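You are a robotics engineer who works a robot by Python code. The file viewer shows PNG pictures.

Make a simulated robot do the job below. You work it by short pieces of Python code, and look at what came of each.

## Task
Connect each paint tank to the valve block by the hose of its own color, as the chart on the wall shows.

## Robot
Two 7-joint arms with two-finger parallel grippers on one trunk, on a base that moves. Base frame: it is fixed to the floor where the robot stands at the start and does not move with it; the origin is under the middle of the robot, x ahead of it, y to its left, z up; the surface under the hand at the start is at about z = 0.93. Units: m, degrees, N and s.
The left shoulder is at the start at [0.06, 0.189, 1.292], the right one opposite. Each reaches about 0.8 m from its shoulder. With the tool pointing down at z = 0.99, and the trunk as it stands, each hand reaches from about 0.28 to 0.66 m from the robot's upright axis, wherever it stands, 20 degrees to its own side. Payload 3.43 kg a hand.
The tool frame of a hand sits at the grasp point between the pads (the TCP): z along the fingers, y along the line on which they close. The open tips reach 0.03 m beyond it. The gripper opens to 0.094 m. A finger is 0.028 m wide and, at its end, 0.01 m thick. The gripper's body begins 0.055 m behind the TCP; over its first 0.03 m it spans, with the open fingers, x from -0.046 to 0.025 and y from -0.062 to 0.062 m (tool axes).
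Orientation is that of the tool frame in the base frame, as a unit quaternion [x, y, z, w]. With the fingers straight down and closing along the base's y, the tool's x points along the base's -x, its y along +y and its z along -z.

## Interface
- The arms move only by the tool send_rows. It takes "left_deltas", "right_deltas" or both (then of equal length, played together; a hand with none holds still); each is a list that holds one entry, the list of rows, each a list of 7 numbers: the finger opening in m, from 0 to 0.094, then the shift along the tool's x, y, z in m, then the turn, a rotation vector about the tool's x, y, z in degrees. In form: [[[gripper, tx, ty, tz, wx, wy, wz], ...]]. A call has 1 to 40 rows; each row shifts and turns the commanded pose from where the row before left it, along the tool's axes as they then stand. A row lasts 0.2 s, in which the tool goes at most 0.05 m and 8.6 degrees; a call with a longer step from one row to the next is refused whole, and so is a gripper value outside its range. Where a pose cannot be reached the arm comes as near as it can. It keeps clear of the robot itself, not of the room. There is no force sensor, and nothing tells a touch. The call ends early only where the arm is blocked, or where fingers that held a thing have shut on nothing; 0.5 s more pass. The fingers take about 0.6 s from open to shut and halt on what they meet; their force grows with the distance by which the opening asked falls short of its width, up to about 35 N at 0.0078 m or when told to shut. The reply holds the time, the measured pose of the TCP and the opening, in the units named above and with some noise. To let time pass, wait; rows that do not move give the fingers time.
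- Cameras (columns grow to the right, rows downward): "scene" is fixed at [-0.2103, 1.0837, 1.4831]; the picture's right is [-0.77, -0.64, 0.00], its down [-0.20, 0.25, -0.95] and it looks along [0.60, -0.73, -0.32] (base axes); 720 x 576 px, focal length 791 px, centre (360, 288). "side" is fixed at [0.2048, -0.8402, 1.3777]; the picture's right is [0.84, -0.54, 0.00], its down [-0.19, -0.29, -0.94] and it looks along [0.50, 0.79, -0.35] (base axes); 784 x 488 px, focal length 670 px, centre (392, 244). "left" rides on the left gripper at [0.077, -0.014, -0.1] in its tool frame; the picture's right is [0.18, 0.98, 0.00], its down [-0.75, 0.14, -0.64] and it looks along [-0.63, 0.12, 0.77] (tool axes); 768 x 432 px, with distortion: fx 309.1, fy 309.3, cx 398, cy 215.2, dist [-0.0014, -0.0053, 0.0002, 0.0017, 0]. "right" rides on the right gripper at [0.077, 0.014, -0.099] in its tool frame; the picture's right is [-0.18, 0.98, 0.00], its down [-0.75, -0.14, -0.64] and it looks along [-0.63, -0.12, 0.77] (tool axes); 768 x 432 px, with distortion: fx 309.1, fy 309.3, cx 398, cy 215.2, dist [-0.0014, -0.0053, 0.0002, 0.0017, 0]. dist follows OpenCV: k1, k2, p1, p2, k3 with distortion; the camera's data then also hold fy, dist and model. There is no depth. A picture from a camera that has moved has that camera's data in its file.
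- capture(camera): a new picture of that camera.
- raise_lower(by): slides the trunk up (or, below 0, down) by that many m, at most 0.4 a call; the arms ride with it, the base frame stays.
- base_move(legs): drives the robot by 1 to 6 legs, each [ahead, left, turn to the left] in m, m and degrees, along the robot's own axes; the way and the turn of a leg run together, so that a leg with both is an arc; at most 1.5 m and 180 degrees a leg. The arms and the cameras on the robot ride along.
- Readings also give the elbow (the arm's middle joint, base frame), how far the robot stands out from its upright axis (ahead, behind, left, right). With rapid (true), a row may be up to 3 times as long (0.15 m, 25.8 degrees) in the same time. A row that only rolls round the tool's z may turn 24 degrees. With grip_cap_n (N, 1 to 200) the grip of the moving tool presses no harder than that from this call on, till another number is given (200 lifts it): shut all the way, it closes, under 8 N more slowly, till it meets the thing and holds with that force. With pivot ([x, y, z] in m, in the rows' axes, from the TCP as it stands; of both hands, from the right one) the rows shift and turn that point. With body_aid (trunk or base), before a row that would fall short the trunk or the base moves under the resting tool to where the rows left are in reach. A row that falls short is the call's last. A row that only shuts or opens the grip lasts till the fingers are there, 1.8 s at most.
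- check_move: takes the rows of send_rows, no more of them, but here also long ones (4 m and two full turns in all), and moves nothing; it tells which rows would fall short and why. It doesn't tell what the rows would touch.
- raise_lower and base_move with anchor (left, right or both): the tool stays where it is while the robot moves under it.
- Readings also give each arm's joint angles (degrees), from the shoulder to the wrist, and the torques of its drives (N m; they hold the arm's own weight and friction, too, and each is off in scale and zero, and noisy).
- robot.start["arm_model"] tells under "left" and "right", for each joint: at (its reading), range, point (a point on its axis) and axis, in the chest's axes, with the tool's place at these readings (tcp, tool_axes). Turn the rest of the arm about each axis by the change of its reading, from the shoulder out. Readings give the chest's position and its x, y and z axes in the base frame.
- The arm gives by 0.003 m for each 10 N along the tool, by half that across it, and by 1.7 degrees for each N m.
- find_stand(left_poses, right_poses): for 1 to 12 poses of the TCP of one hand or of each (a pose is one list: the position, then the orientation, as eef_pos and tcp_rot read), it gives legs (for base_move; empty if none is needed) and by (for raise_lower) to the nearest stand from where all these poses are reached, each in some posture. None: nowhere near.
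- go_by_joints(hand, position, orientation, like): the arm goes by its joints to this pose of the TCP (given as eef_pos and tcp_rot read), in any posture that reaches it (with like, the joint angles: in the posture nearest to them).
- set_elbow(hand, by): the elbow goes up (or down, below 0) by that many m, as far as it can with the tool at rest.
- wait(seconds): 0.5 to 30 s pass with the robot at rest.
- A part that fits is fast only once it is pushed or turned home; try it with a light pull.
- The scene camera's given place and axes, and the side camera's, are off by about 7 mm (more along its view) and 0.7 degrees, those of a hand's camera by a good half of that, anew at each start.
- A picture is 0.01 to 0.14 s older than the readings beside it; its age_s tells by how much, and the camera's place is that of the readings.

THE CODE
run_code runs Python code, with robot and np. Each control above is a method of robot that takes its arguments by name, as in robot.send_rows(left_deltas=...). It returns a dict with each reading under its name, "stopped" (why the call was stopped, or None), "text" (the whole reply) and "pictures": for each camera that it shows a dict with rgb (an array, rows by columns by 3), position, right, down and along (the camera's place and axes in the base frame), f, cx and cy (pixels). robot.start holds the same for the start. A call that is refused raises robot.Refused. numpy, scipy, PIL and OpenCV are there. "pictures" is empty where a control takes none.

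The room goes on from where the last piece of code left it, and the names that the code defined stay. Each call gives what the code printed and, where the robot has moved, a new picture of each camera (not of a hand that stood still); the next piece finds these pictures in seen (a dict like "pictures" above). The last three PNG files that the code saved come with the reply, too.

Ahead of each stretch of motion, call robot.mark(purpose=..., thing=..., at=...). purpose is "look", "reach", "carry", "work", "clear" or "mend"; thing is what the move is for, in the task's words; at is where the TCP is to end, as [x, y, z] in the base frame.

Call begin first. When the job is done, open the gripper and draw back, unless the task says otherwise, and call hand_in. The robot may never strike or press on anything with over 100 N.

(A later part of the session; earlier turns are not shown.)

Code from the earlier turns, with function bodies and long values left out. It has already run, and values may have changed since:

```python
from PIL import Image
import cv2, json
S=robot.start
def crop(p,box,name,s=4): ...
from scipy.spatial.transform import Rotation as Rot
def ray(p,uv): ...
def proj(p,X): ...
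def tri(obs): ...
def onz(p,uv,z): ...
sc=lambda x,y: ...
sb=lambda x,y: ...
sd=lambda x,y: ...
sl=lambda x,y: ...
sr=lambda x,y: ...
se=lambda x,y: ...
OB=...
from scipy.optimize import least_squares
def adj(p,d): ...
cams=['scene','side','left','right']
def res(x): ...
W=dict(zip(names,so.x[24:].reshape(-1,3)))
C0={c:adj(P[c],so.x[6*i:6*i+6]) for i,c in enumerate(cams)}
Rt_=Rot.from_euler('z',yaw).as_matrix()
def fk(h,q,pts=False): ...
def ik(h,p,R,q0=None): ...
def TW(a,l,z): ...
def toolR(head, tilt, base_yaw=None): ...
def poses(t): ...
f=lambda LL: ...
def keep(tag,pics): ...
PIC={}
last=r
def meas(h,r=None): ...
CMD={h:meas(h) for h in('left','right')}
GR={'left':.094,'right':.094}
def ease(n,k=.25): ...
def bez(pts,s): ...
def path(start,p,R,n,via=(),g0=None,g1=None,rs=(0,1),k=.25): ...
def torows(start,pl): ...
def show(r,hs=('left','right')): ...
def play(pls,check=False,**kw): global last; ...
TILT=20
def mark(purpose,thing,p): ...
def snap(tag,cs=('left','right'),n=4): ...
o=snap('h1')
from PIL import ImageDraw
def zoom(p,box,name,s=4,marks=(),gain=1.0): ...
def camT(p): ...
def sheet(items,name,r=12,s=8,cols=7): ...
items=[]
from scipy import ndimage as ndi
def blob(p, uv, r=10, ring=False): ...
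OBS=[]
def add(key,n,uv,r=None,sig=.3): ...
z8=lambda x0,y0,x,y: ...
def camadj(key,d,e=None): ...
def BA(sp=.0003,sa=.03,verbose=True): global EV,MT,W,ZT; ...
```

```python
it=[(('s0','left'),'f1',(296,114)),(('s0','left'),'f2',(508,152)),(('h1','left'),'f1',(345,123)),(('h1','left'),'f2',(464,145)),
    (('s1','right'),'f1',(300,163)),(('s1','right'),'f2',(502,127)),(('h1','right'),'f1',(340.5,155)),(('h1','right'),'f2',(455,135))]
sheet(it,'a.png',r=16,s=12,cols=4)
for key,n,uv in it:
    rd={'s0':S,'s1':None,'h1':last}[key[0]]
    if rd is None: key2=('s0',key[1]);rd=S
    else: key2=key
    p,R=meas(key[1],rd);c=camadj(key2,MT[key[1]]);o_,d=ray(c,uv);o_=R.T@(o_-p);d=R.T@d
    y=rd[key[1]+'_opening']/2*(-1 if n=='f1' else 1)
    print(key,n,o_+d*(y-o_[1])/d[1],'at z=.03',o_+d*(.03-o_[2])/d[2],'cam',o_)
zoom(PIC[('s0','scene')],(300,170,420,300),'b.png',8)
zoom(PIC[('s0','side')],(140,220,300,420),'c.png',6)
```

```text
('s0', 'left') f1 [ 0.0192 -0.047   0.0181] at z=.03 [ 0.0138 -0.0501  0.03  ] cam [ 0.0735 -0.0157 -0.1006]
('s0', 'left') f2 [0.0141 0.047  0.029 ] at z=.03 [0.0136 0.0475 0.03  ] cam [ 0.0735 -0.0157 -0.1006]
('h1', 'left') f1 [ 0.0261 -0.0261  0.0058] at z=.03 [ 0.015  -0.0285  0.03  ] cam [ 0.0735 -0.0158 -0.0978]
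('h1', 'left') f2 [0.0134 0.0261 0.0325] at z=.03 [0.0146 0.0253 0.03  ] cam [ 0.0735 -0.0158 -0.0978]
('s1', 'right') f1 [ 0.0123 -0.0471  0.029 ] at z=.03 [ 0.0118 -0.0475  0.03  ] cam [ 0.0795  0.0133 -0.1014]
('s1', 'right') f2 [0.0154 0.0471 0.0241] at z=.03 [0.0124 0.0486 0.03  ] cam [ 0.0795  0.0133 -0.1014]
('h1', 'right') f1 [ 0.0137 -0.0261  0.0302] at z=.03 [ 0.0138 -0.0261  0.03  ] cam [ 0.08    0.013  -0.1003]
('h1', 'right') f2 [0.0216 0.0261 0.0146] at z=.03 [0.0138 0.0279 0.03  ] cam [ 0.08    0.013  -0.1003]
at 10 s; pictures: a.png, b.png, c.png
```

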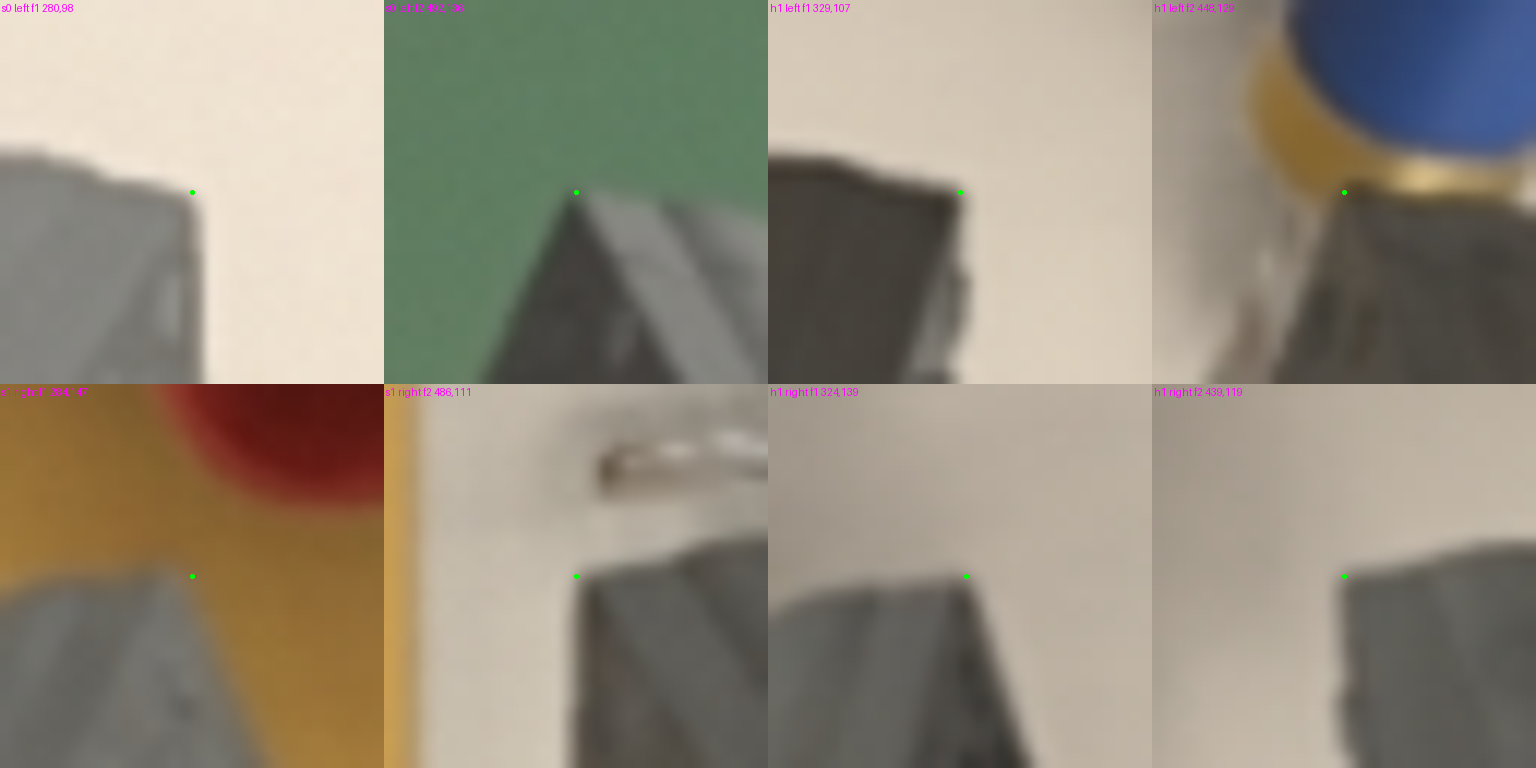

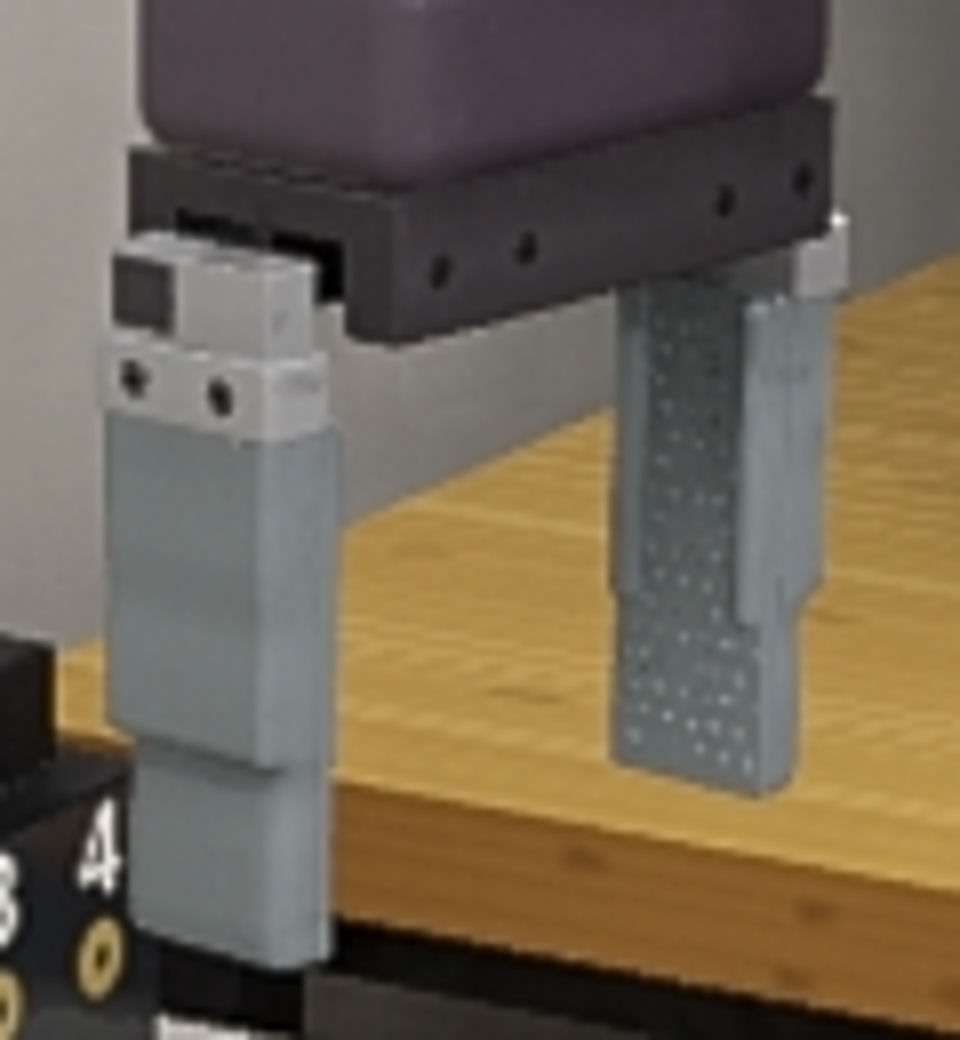

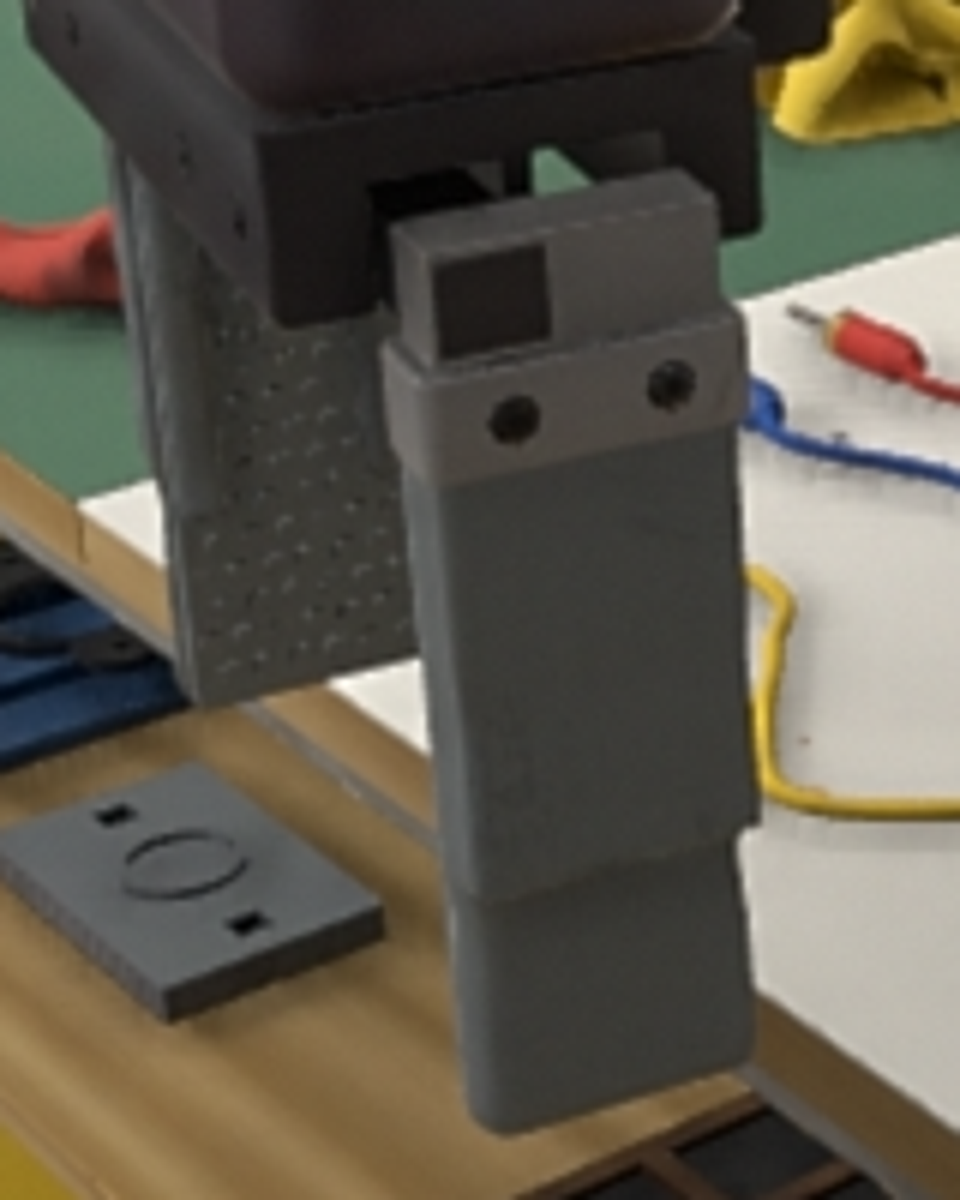

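```python
FC={'left':[(.094,(296.4,114.6),(507.8,151.8)),(.0522,(345.1,123.1),(463.8,144.0))],'right':[(.0941,(298.0,162.4),(502.1,126.8)),(.0522,(340.7,154.9),(454.8,135.0))]}
def nomR(h):
    s=1 if h=='left' else -1
    r_=np.array([s*.1840,.9829,0]);al=np.array([-.6302,s*.118,.7674]);M=np.array([r_,np.cross(al,r_),al]).T
    U,_,V=np.linalg.svd(M);return U@V
def toolcam(h,t):
    q=dict(PIC[('h1',h)]);Rc=nomR(h)@Rot.from_rotvec(MT[h][3:]).as_matrix();q['position']=np.array(t);q['right'],q['down'],q['along']=Rc.T;return q
def fitfingers():
    global TC
    def f(x):
        r=[]
        for i,h in enumerate(FC):
            c=toolcam(h,x[3*i:3*i+3])
            for g,a,b in FC[h]:
                r+=list(proj(c,[.0138,-(g+x[6])/2,.03])-a)+list(proj(c,[.0138,(g+x[6])/2,.03])-b)
        return r
    s=least_squares(f,[.077,-.014,-.1,.077,.014,-.1,0],x_scale=.001);print(s.x,np.abs(s.fun).max())
    TC={h:toolcam(h,s.x[3*i:3*i+3]) for i,h in enumerate(FC)}
    for h in TC: print(h,'implied nominal mount',TC[h]['position']-nomR(h)@MT[h][:3])
fitfingers()
def cam(key):return camadj(key,MT[key[1]],EV.get(key))
def truetool(key):
    pc,Rc=camT(cam(key));t,Rm=camT(TC[key[1]]);R=Rc@Rm.T;return pc-R@t,R
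def cmpt(tag,hs=('left','right')):
    for h in hs:
        p,R=truetool((tag,h));print(h,'true',Rt_.T@p,'-cmd',np.round(Rt_.T@(p-CMD[h][0])*1000,1),np.round(Rt_.T@Rot.from_matrix(R@CMD[h][1].T).as_rotvec(degrees=True),2),'-meas',np.round(Rt_.T@(p-meas(h)[0])*1000,1))
cmpt('h1')
zl=lambda x,y:(270+x/6,30+y/6);zr=lambda x,y:(250+x/6,50+y/6)
for h,z_,pp in(('left',zl,dict(sL=(665,365),sR=(834,375),cL=(649,585),cR=(795,605),tL=(679,757),tR=(724,759),back=(762,290))),('right',zr,dict(sL=(849,335),sR=(1006,305),cL=(912,545),cR=(1047,520),tL=(996,682),tR=(1039,677),back=(914,258)))):
    Q={k:Rt_.T@onz(cam(('h1',h)),z_(*v),ZT+.009) for k,v in pp.items()}
    print(h,Q)
```

```text
[ 0.0725 -0.0143 -0.0978  0.0794  0.0126 -0.0995  0.0013] 0.3444978042714979
left implied nominal mount [ 0.0756 -0.0139 -0.0972]
right implied nominal mount [ 0.0767  0.0144 -0.0993]
left true [0.7176 0.1256 0.9461] -cmd [0.6 0.6 1.1] [-0.03 -0.07 -0.35] -meas [ 1.6 -1.1 -0.4]
right true [ 0.7439 -0.3157  0.9465] -cmd [-0.1  1.3  1.5] [ 0.39 -0.09  0.08] -meas [0.8 0.7 0.6]
left {'sL': array([0.7313, 0.1465, 0.8582]), 'sR': array([0.7147, 0.144 , 0.8582]), 'cL': array([0.7295, 0.1758, 0.8582]), 'cR': array([0.713 , 0.175 , 0.8582]), 'tL': array([0.7226, 0.2037, 0.8582]), 'tR': array([0.717 , 0.2027, 0.8582]), 'back': array([0.7233, 0.1362, 0.8582])}
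right {'sL': array([ 0.7404, -0.3364,  0.8582]), 'sR': array([ 0.7567, -0.3363,  0.8582]), 'cL': array([ 0.7419, -0.3677,  0.8582]), 'cR': array([ 0.7578, -0.3675,  0.8582]), 'tL': array([ 0.7485, -0.3948,  0.8582]), 'tR': array([ 0.7541, -0.3952,  0.8582]), 'back': array([ 0.7484, -0.3287,  0.8582])}
at 10 s; pictures: none, as the robot has not moved
```

```python
OFF={}
def setoff(tag,hs=('left','right')):
    for h in hs:
        p,R=truetool((tag,h));OFF[h]=(p-CMD[h][0],R@CMD[h][1].T)
def tocmd(h,p,R): return p-OFF[h][0],OFF[h][1].T@R
setoff('h1')
tg={'left':(TW(.7227,.1495,.8840),toolR(93.0,TILT)),'right':(TW(.7485,-.3416,.8840),toolR(-87.3,TILT))}
mark("reach","red hose",tg['left'][0])
pl={h:path(CMD[h],*tocmd(h,*tg[h]),6,[],GR[h],.036,k=.4) for h in tg}
r=play(pl)
o=snap('g1');cmpt('g1')
zoom(o['left'],(270,60,520,280),'a.png',5)
zoom(o['right'],(270,60,520,280),'b.png',5)
```

```text
t 11.4 stopped None chest [0.1943, -0.031, 1.212]
left T [0.7227 0.15   0.8829] err mm [0.5 1.1 0. ] deg [ 0.16 -0.15 -0.2 ] open 0.0358 
   q [-4.6, 66.9, 6.3, 74.5, -32.2, 39.7, 124.4] tau [-0.63, -20.86, -6.79, -2.79, -0.07, -0.2, -0.08]
right T [ 0.7468 -0.3427  0.8828] err mm [-1.8  0.2  0.3] deg [ 0.28 -0.03 -0.05] open 0.0359 
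   q [1.4, 64.7, 17.1, 60.2, -31.6, 41.0, 110.5] tau [1.01, -16.7, -9.09, -4.38, -0.23, 0.12, 0.07]
left true [0.7222 0.1484 0.8841] -cmd [ 0.1 -0.5  1.2] [ 0.09 -0.06 -0.05] -meas [-0.5 -1.6  1.2]
right true [ 0.7475 -0.342   0.8841] -cmd [-1.1  0.9  1.5] [ 0.18 -0.04 -0.  ] -meas [0.7 0.7 1.3]
at 11 s; pictures: scene, right, left, side, a.png, b.png
```

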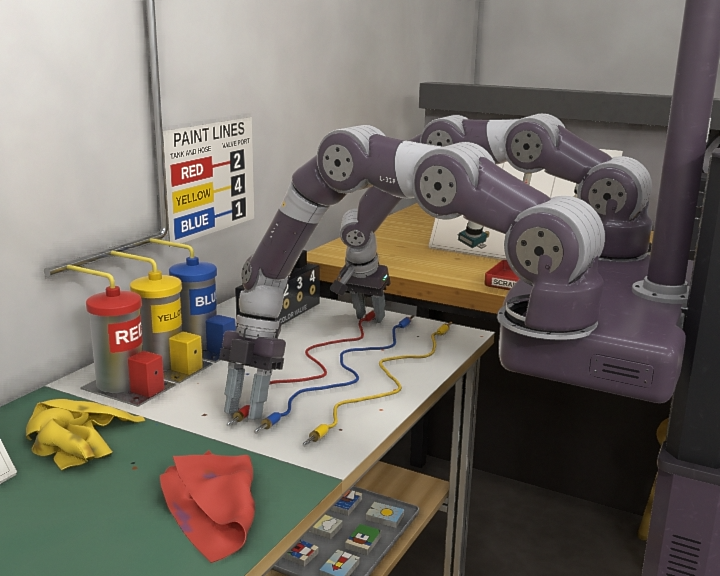

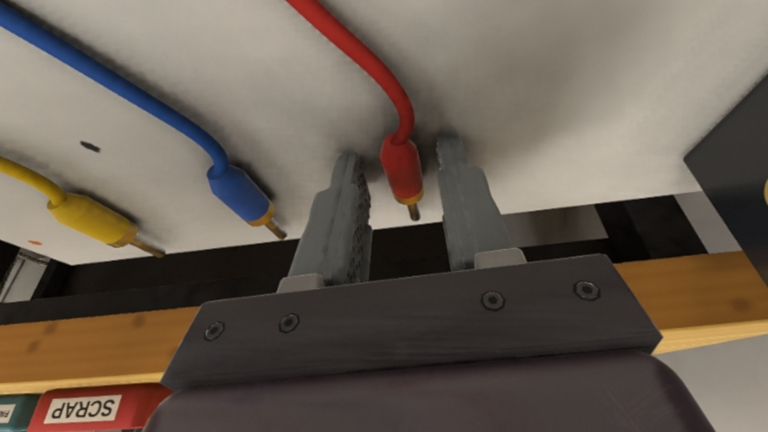

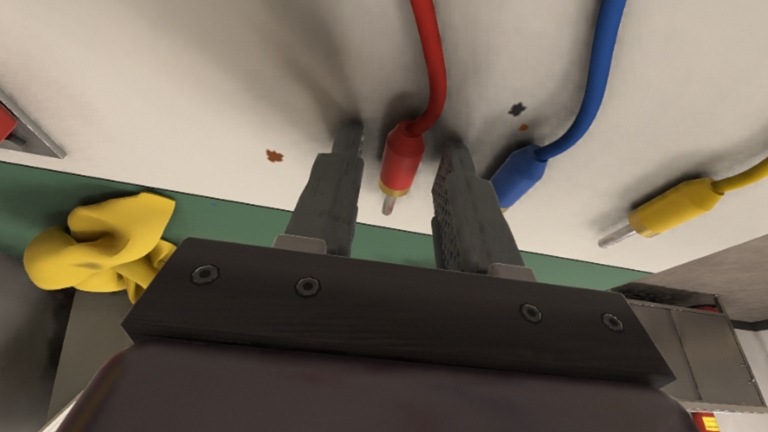

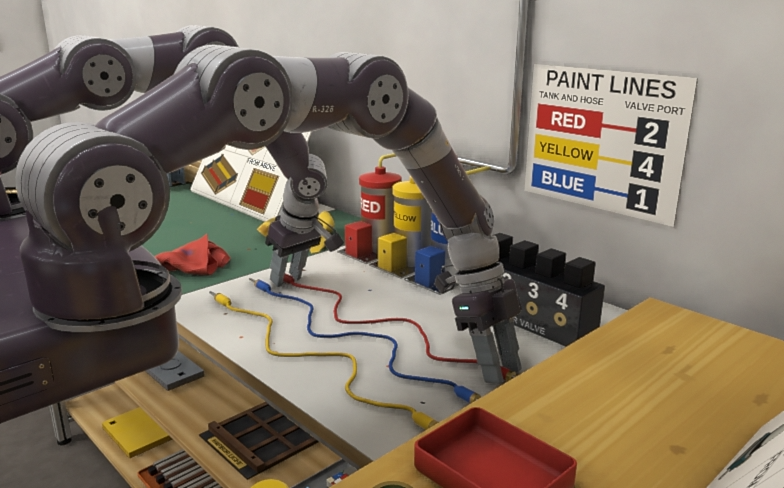

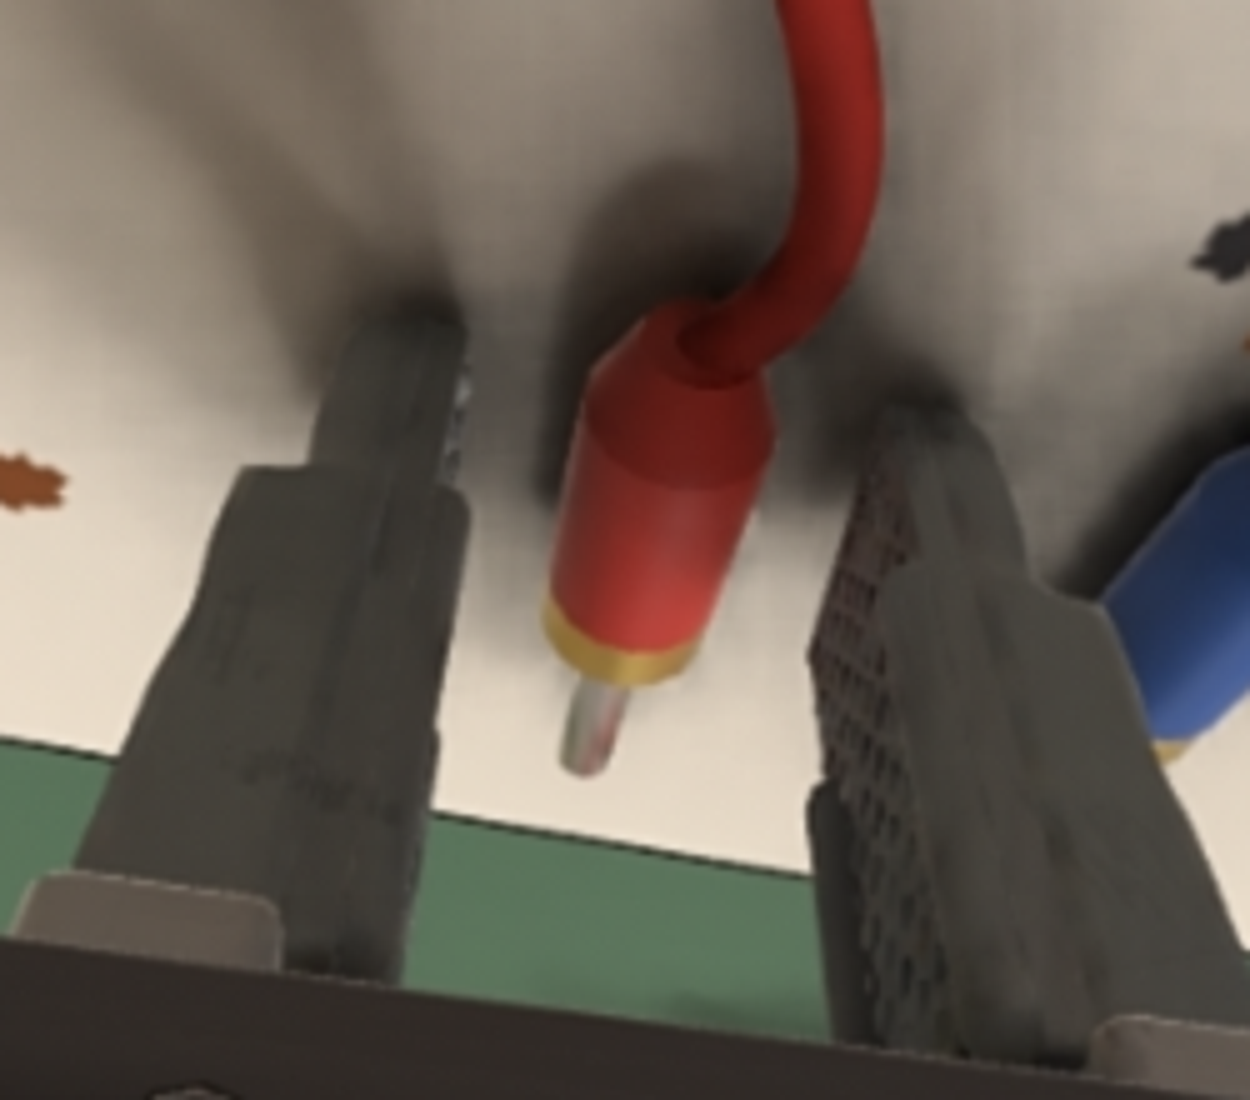

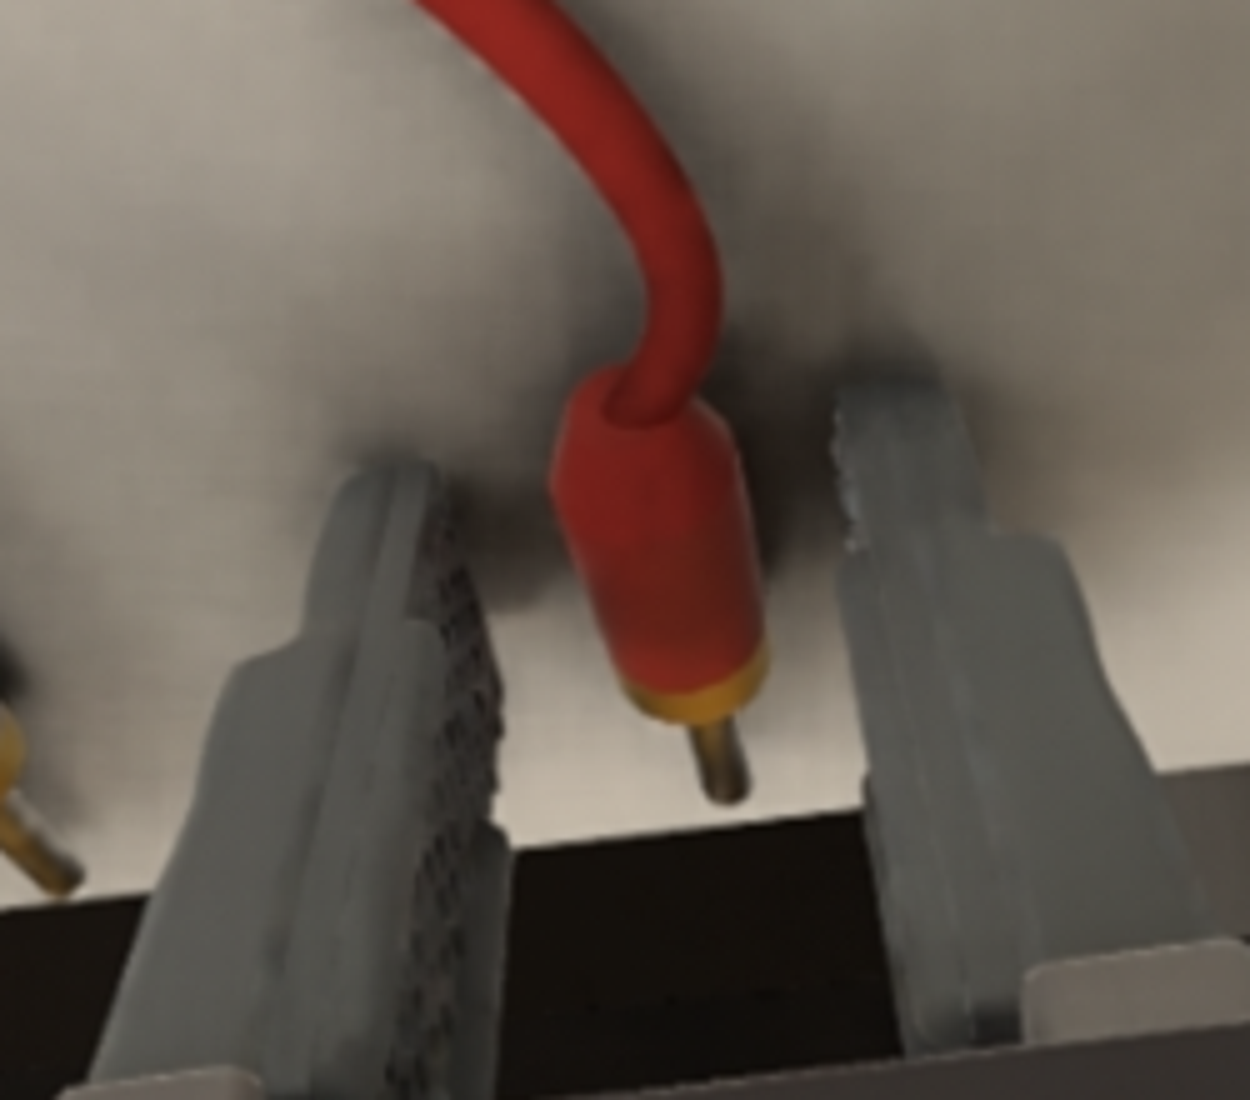

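```python
add(('g1','left'),'s_brown',(274.5,156.5),13);add(('g1','left'),'s_blk2',(517,109),12);add(('g1','left'),'s_or2',(524.5,127.3),7);add(('h1','left'),'s_or2',(480,75),6)
add(('g1','right'),'s_black',(90.5,146.5),14);add(('g1','right'),'s_or3',(35.5,242.5),9)
BA();fitfingers();cmpt('g1')
PM=np.array([.027,.00275,.0082,.005,.008,.031]) # pin len, pin r, collar r, collar len, body r, shoulder
def projN(p,X):
    d=np.asarray(X,float)-p['position'];c=np.stack([d@p['right'],d@p['down'],d@p['along']],1)
    if 'dist' in p:
        K=np.array([[p['f'],0,p['cx']],[0,p['fy'],p['cy']],[0,0,1]])
        return cv2.projectPoints(c,np.zeros(3),np.zeros(3),K,np.array(p['dist'],float))[0][:,0]
    return np.stack([p['cx']+p['f']*c[:,0]/c[:,2],p['cy']+p['f']*c[:,1]/c[:,2]],1)
def plugpts(c,X,ax,m,parts):
    v=c['position']-X;v=v-ax*(v@ax);D=np.linalg.norm(v);v=v/D;w=np.cross(ax,v)
    if w@c['right']<0:w=-w
    A=[];B=[]
    def arc(s,r,a0,a1,n):
        for t in np.radians(np.linspace(a0,a1,n)):
            A.append(X+ax*s+r*(v*np.cos(t)+w*np.sin(t)));B.append(A[-1]+1e-4*(-v*np.sin(t)+w*np.cos(t)))
    def line(s0,s1,r,sg,n):
        t=sg*np.arccos(r/D)
        for s in np.linspace(s0,s1,n):A.append(X+ax*s+r*(v*np.cos(t)+w*np.sin(t)));B.append(A[-1]+ax*1e-4)
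    if 'tip' in parts:arc(m[0],m[1],-45,45,5)
    if 'pinL' in parts:line(m[0]-.011,m[0]-.002,m[1],-1,5)
    if 'pinR' in parts:line(m[0]-.011,m[0]-.002,m[1],1,5)
    if 'col' in parts:arc(0,m[2],-50,50,9);arc(-m[3],m[4],-50,50,9)
    if 'colL' in parts:arc(0,m[2],-55,5,7);arc(-m[3],m[4],-55,5,7)
    if 'colR' in parts:arc(0,m[2],-5,55,7);arc(-m[3],m[4],-5,55,7)
    if 'bodL' in parts:line(-m[5]+.003,-m[3]-.002,m[4],-1,8)
    if 'bodR' in parts:line(-m[5]+.003,-m[3]-.002,m[4],1,8)
    if 'sh' in parts:arc(-m[5],m[4],-35,35,7)
    return np.array(A),np.array(B)
def findedges(c,A,B,rng):
    a=projN(c,A);t=projN(c,B)-a;t/=np.linalg.norm(t,axis=1)[:,None];n=np.stack([-t[:,1],t[:,0]],1)
    ss=np.arange(-rng-1,rng+1.01,.1);im=c['rgb'].astype(float);prof=0
    for k in(-.7,0,.7):
        Q=a[:,None]+n[:,None]*ss[None,:,None]+k*t[:,None]-.5
        prof=prof+np.stack([ndi.map_coordinates(im[...,j],[Q[...,1],Q[...,0]],order=1) for j in range(3)],-1)/3
    g=np.linalg.norm(ndi.gaussian_filter1d(prof,5,axis=1,order=1),axis=2)[:,10:-10]*10;i=g.argmax(1)
    ok=(i>0)&(i<g.shape[1]-1)&(g.max(1)>2)
    return a+n*ss[10:-10][i][:,None],n,ok
def axd(hd,pt=0): return Rt_@np.array([np.cos(np.radians(hd))*np.cos(np.radians(pt)),np.sin(np.radians(hd))*np.cos(np.radians(pt)),np.sin(np.radians(pt))])
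def edgefit(views,x0,prior,rngs=(3,2,1.5,1.2)):
    # views: list of (cam, parts, fn x->(X,ax,m))
    x=np.array(x0,float)
    for rng in rngs:
        E=[findedges(c,*plugpts(c,*fn(x),parts),rng) for c,parts,fn in views]
        def f(x):
            r=[((projN(c,plugpts(c,*fn(x),parts)[0])-e)*n).sum(1)*ok/.3 for (c,parts,fn),(e,n,ok) in zip(views,E)]
            return np.r_[np.concatenate(r),(x-x0)/prior]
        s=least_squares(f,x,x_scale=prior,loss='soft_l1');x=s.x
    return x,np.sqrt(np.diag(np.linalg.inv(s.jac.T@s.jac))),np.median(np.abs(s.fun))*.3
def overlay(views,x,name,r=55,s=7):
    ims=[]
    for c,parts,fn in views:
        uv=projN(c,plugpts(c,*fn(x),parts)[0]);m=np.round(uv.mean(0)).astype(int)
        ims.append(zoom(c,(m[0]-r,m[1]-r,m[0]+r,m[1]+r),None,s,uv))
    w=2*r*s;cols=min(2,len(ims));M=Image.new('RGB',(w*cols,w*((len(ims)+1)//2)))
    for i,im in enumerate(ims):M.paste(im,((i%2)*w,(i//2)*w))
    M.save(name)
ALL=('tip','pinL','pinR','col','bodL','bodR','sh')
fl=lambda x:(TW(*x[0:3]),axd(x[3],x[4]),x[10:]);fr=lambda x:(TW(*x[5:8]),axd(x[8],x[9]),x[10:])
views=[(cam((t,h)),ALL,f_) for h,f_ in(('left',fl),('right',fr)) for t in('h1','g1')]
x,sd_,e=edgefit(views,np.r_[.7213,.176,ZT+.008,93,0,.7498,-.3686,ZT+.008,-87.3,0,PM],np.r_[[.003,.003,.003,3,3]*2,[.003]*6])
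print(x,sd_,e);overlay(views,x,'a.png')
```

```text
cost 12.983938761831528 nobs 49 table 0.8503503172888905 0.0020849959022633167
scene [-1.4  2.  -0.9] [-0.16  0.26 -0.94] +- [2.5 3.  2.3] [0.09 0.09 0.08]
side [-3.6  0.6  8.4] [ 0.16  0.02 -0.32] +- [2.5 3.2 2.8] [0.13 0.12 0.12]
left [-1.7  3.3  1. ] [-0.15 -0.07 -0.14] +- [1.  1.7 1.4] [0.12 0.09 0.07]
right [-2.2 -1.3 -2.1] [-0.23  0.19  0.19] +- [0.8 1.7 1.3] [0.11 0.08 0.07]
('g1', 'left') [ 0.3  0.3 -0.1] [ 0.   -0.   -0.01]
('g1', 'right') [-0.   0.2 -0.2] [ 0.01 -0.01 -0.01]
('h1', 'left') [-0.3 -0.3  0.1] [-0.01  0.01  0.01]
('h1', 'right') [ 0.  -0.2  0.2] [-0.01  0.01  0.01]
('s0', 'left') [0.1 0.  0. ] [-0.   -0.01  0.01]
('s0', 'right') [-0.1 -0.  -0.1] [-0.01  0.02 -0.  ]
('s1', 'left') [-0.  -0.1 -0. ] [-0.    0.   -0.01]
('s1', 'right') [0.  0.  0.2] [ 0.01 -0.02 -0.  ]
Bt [ 0.8969 -0.0415  0.8955] [0.8 0.8 2.1]
Rt [0.898  0.1684 0.8952] [0.9 0.7 2.1]
Yt [0.8976 0.0635 0.8951] [1.  0.8 2.1]
s_black [ 0.6175 -0.3146  0.8503] [0.6 0.6 2.1]
s_blk2 [0.6838 0.1222 0.8504] [0.8 0.5 2.1]
s_blue [0.8163 0.0166 0.8503] [0.8 0.6 2.1]
s_br2 [0.5622 0.1131 0.8504] [0.8 0.5 2.1]
s_brown [0.7839 0.1828 0.8504] [0.8 0.5 2.1]
s_or2 [0.676  0.1298 0.8504] [0.8 0.5 2.1]
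s_or3 [ 0.5017 -0.3831  0.8504] [0.7 0.6 2.1]
s_orange [0.5364 0.0187 0.8503] [0.8 0.6 2.1]
v1 [ 0.8975 -0.1855  0.895 ] [0.9 0.8 2.1]
v2 [ 0.8972 -0.2395  0.895 ] [1.  0.9 2.2]
v3 [ 0.8972 -0.2933  0.8948] [1.  0.9 2.2]
v4 [ 0.8968 -0.3475  0.8949] [0.9 0.8 2.1]
[ 0.0725 -0.0143 -0.0977  0.0796  0.0126 -0.0994  0.0013] 0.3473187194093157
left implied nominal mount [ 0.076  -0.0133 -0.0964]
right implied nominal mount [ 0.0768  0.0144 -0.0987]
left true [0.7232 0.1489 0.8849] -cmd [ 1.1 -0.1  2. ] [ 0.09 -0.06 -0.06] -meas [ 0.5 -1.1  2. ]
right true [ 0.7475 -0.3417  0.8845] -cmd [-1.1  1.2  1.9] [ 0.18 -0.04 -0.01] -meas [0.7 1.1 1.7]
[  0.7217   0.1741   0.8594  93.2433   0.3911   0.75    -0.3663   0.8593 -87.2925   0.2294   0.0279   0.0029   0.0083   0.0062   0.0084   0.03  ] [0.     0.0003 0.0002 0.0977 0.4158 0.     0.0003 0.0002 0.1022 0.4158 0.0005 0.     0.0002 0.0003 0.     0.0003] 0.12932006175363056
at 11 s; pictures: a.png
```

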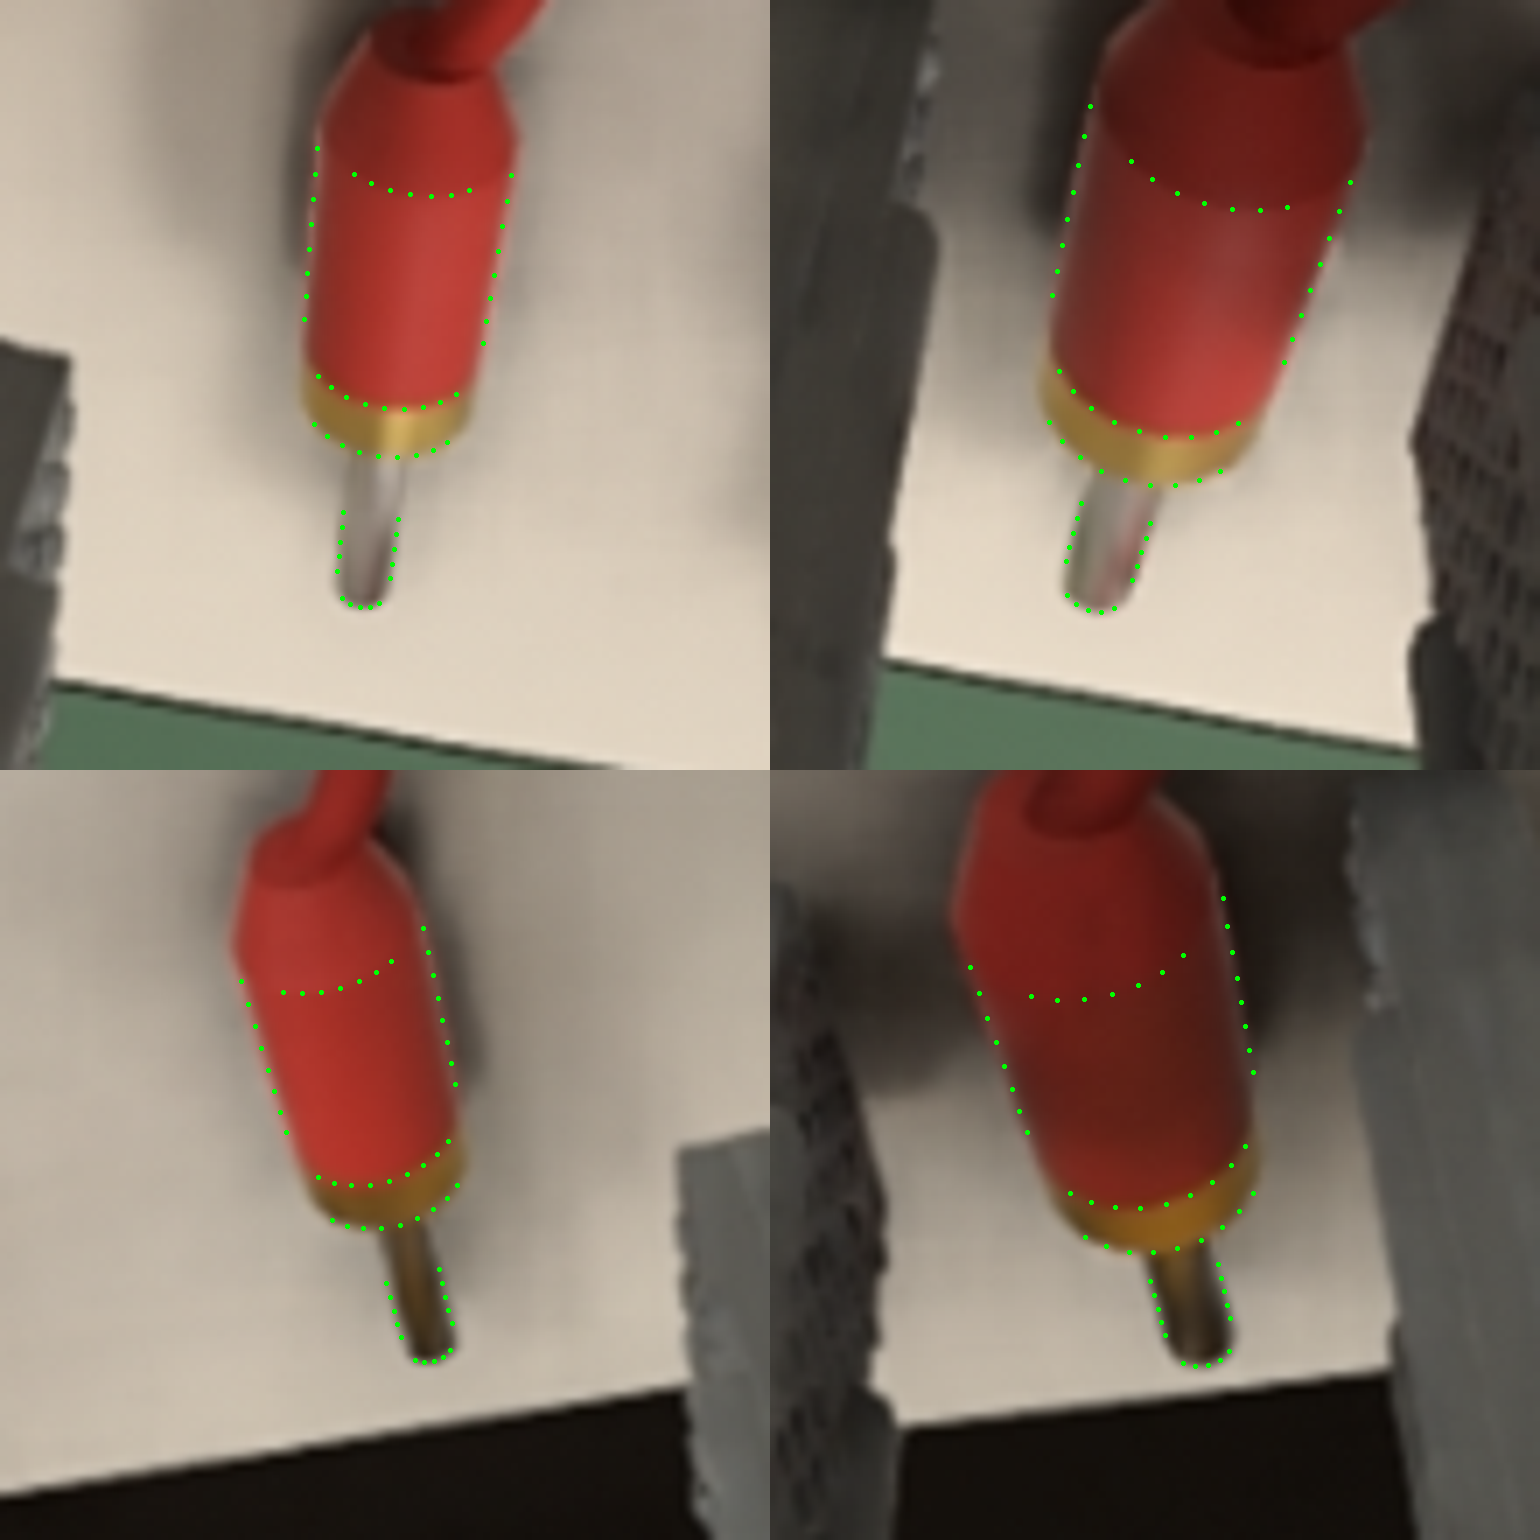

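```python
PM=x[10:].copy();xg1=x.copy()
sh={'left':TW(0,-.002,-.0002),'right':TW(.001,.0025,0)}
pl={h:[(CMD[h][0]+sh[h],CMD[h][1],.028),(CMD[h][0]+sh[h],CMD[h][1],0.0)] for h in sh}
r=play(pl)
o=snap('c1');cmpt('c1')
def tcam(key):
    q=dict(TC[key[1]]);q['rgb']=PIC[key]['rgb'];return q
R20=toolR(0,TILT,0)  # level frame: x ahead, y left, z up, origin TCP
def fin(x): return R20.T@x[:3],R20.T@Rt_.T@axd(x[3],x[4]),PM
INH={}
def inhand(tag,hs=('left','right'),name='a.png',x0=None,parts=None,prior=(.002,.0007,.001,1,2)):
    ims=[]
    for h in hs:
        pa=parts or (('tip','pinR','colR','sh') if h=='left' else ('tip','pinL','colL','sh'))
        v=[(tcam((tag,h)),pa,fin)]
        x,sd_,e=edgefit(v,np.array(x0 if x0 is not None else INH[h]),np.array(prior))
        INH[h]=x;print(h,'in hand',x,'sd',sd_,round(e,2),'tip',x[:3]+PM[0]*Rt_.T@axd(x[3],x[4]))
        overlay(v,x,'t_.png');ims.append(Image.open('t_.png').copy())
    M=Image.new('RGB',(ims[0].width*len(ims),ims[0].height))
    for i,im in enumerate(ims):M.paste(im,(i*im.width,0))
    import os;os.remove('t_.png');M.save(name)
inhand('c1',x0=[.027,0,-.0253,0,0])
```

```text
t 12.0 stopped None chest [0.1944, -0.0308, 1.212]
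left T [0.7228 0.1474 0.8832] err mm [0.6 0.5 0.5] deg [ 0.25 -0.08 -0.18] open 0.0158 
   q [-4.9, 67.1, 6.3, 74.3, -32.1, 39.9, 124.6] tau [-1.28, -18.78, -6.24, -2.61, 0.11, -0.02, -0.04]
right T [ 0.7473 -0.3387  0.8828] err mm [-2.3  1.8  0.3] deg [ 0.3   0.13 -0.07] open 0.0156 
   q [1.1, 65.0, 16.9, 59.8, -31.4, 41.4, 110.5] tau [0.72, -17.6, -8.7, -3.66, -0.21, 0.13, 0.08]
left true [0.7244 0.1456 0.8858] -cmd [ 2.2 -1.4  3.1] [ 0.12 -0.04 -0.11] -meas [ 1.6 -1.9  2.6]
right true [ 0.7481 -0.3383  0.8848] -cmd [-1.5  2.1  2.2] [ 0.13 -0.02 -0.08] -meas [0.8 0.3 2. ]
left in hand [ 0.0263  0.     -0.0251 -0.0891  0.4376] sd [0.0011 0.0002 0.0007 0.2242 0.3438] 0.06 tip [ 0.0541 -0.     -0.0249]
right in hand [ 0.0259  0.0001 -0.0251 -0.2947  0.2842] sd [0.0011 0.0001 0.0007 0.1817 0.3058] 0.08 tip [ 0.0537 -0.0001 -0.0249]
at 12 s; pictures: scene, right, left, side, a.png
```

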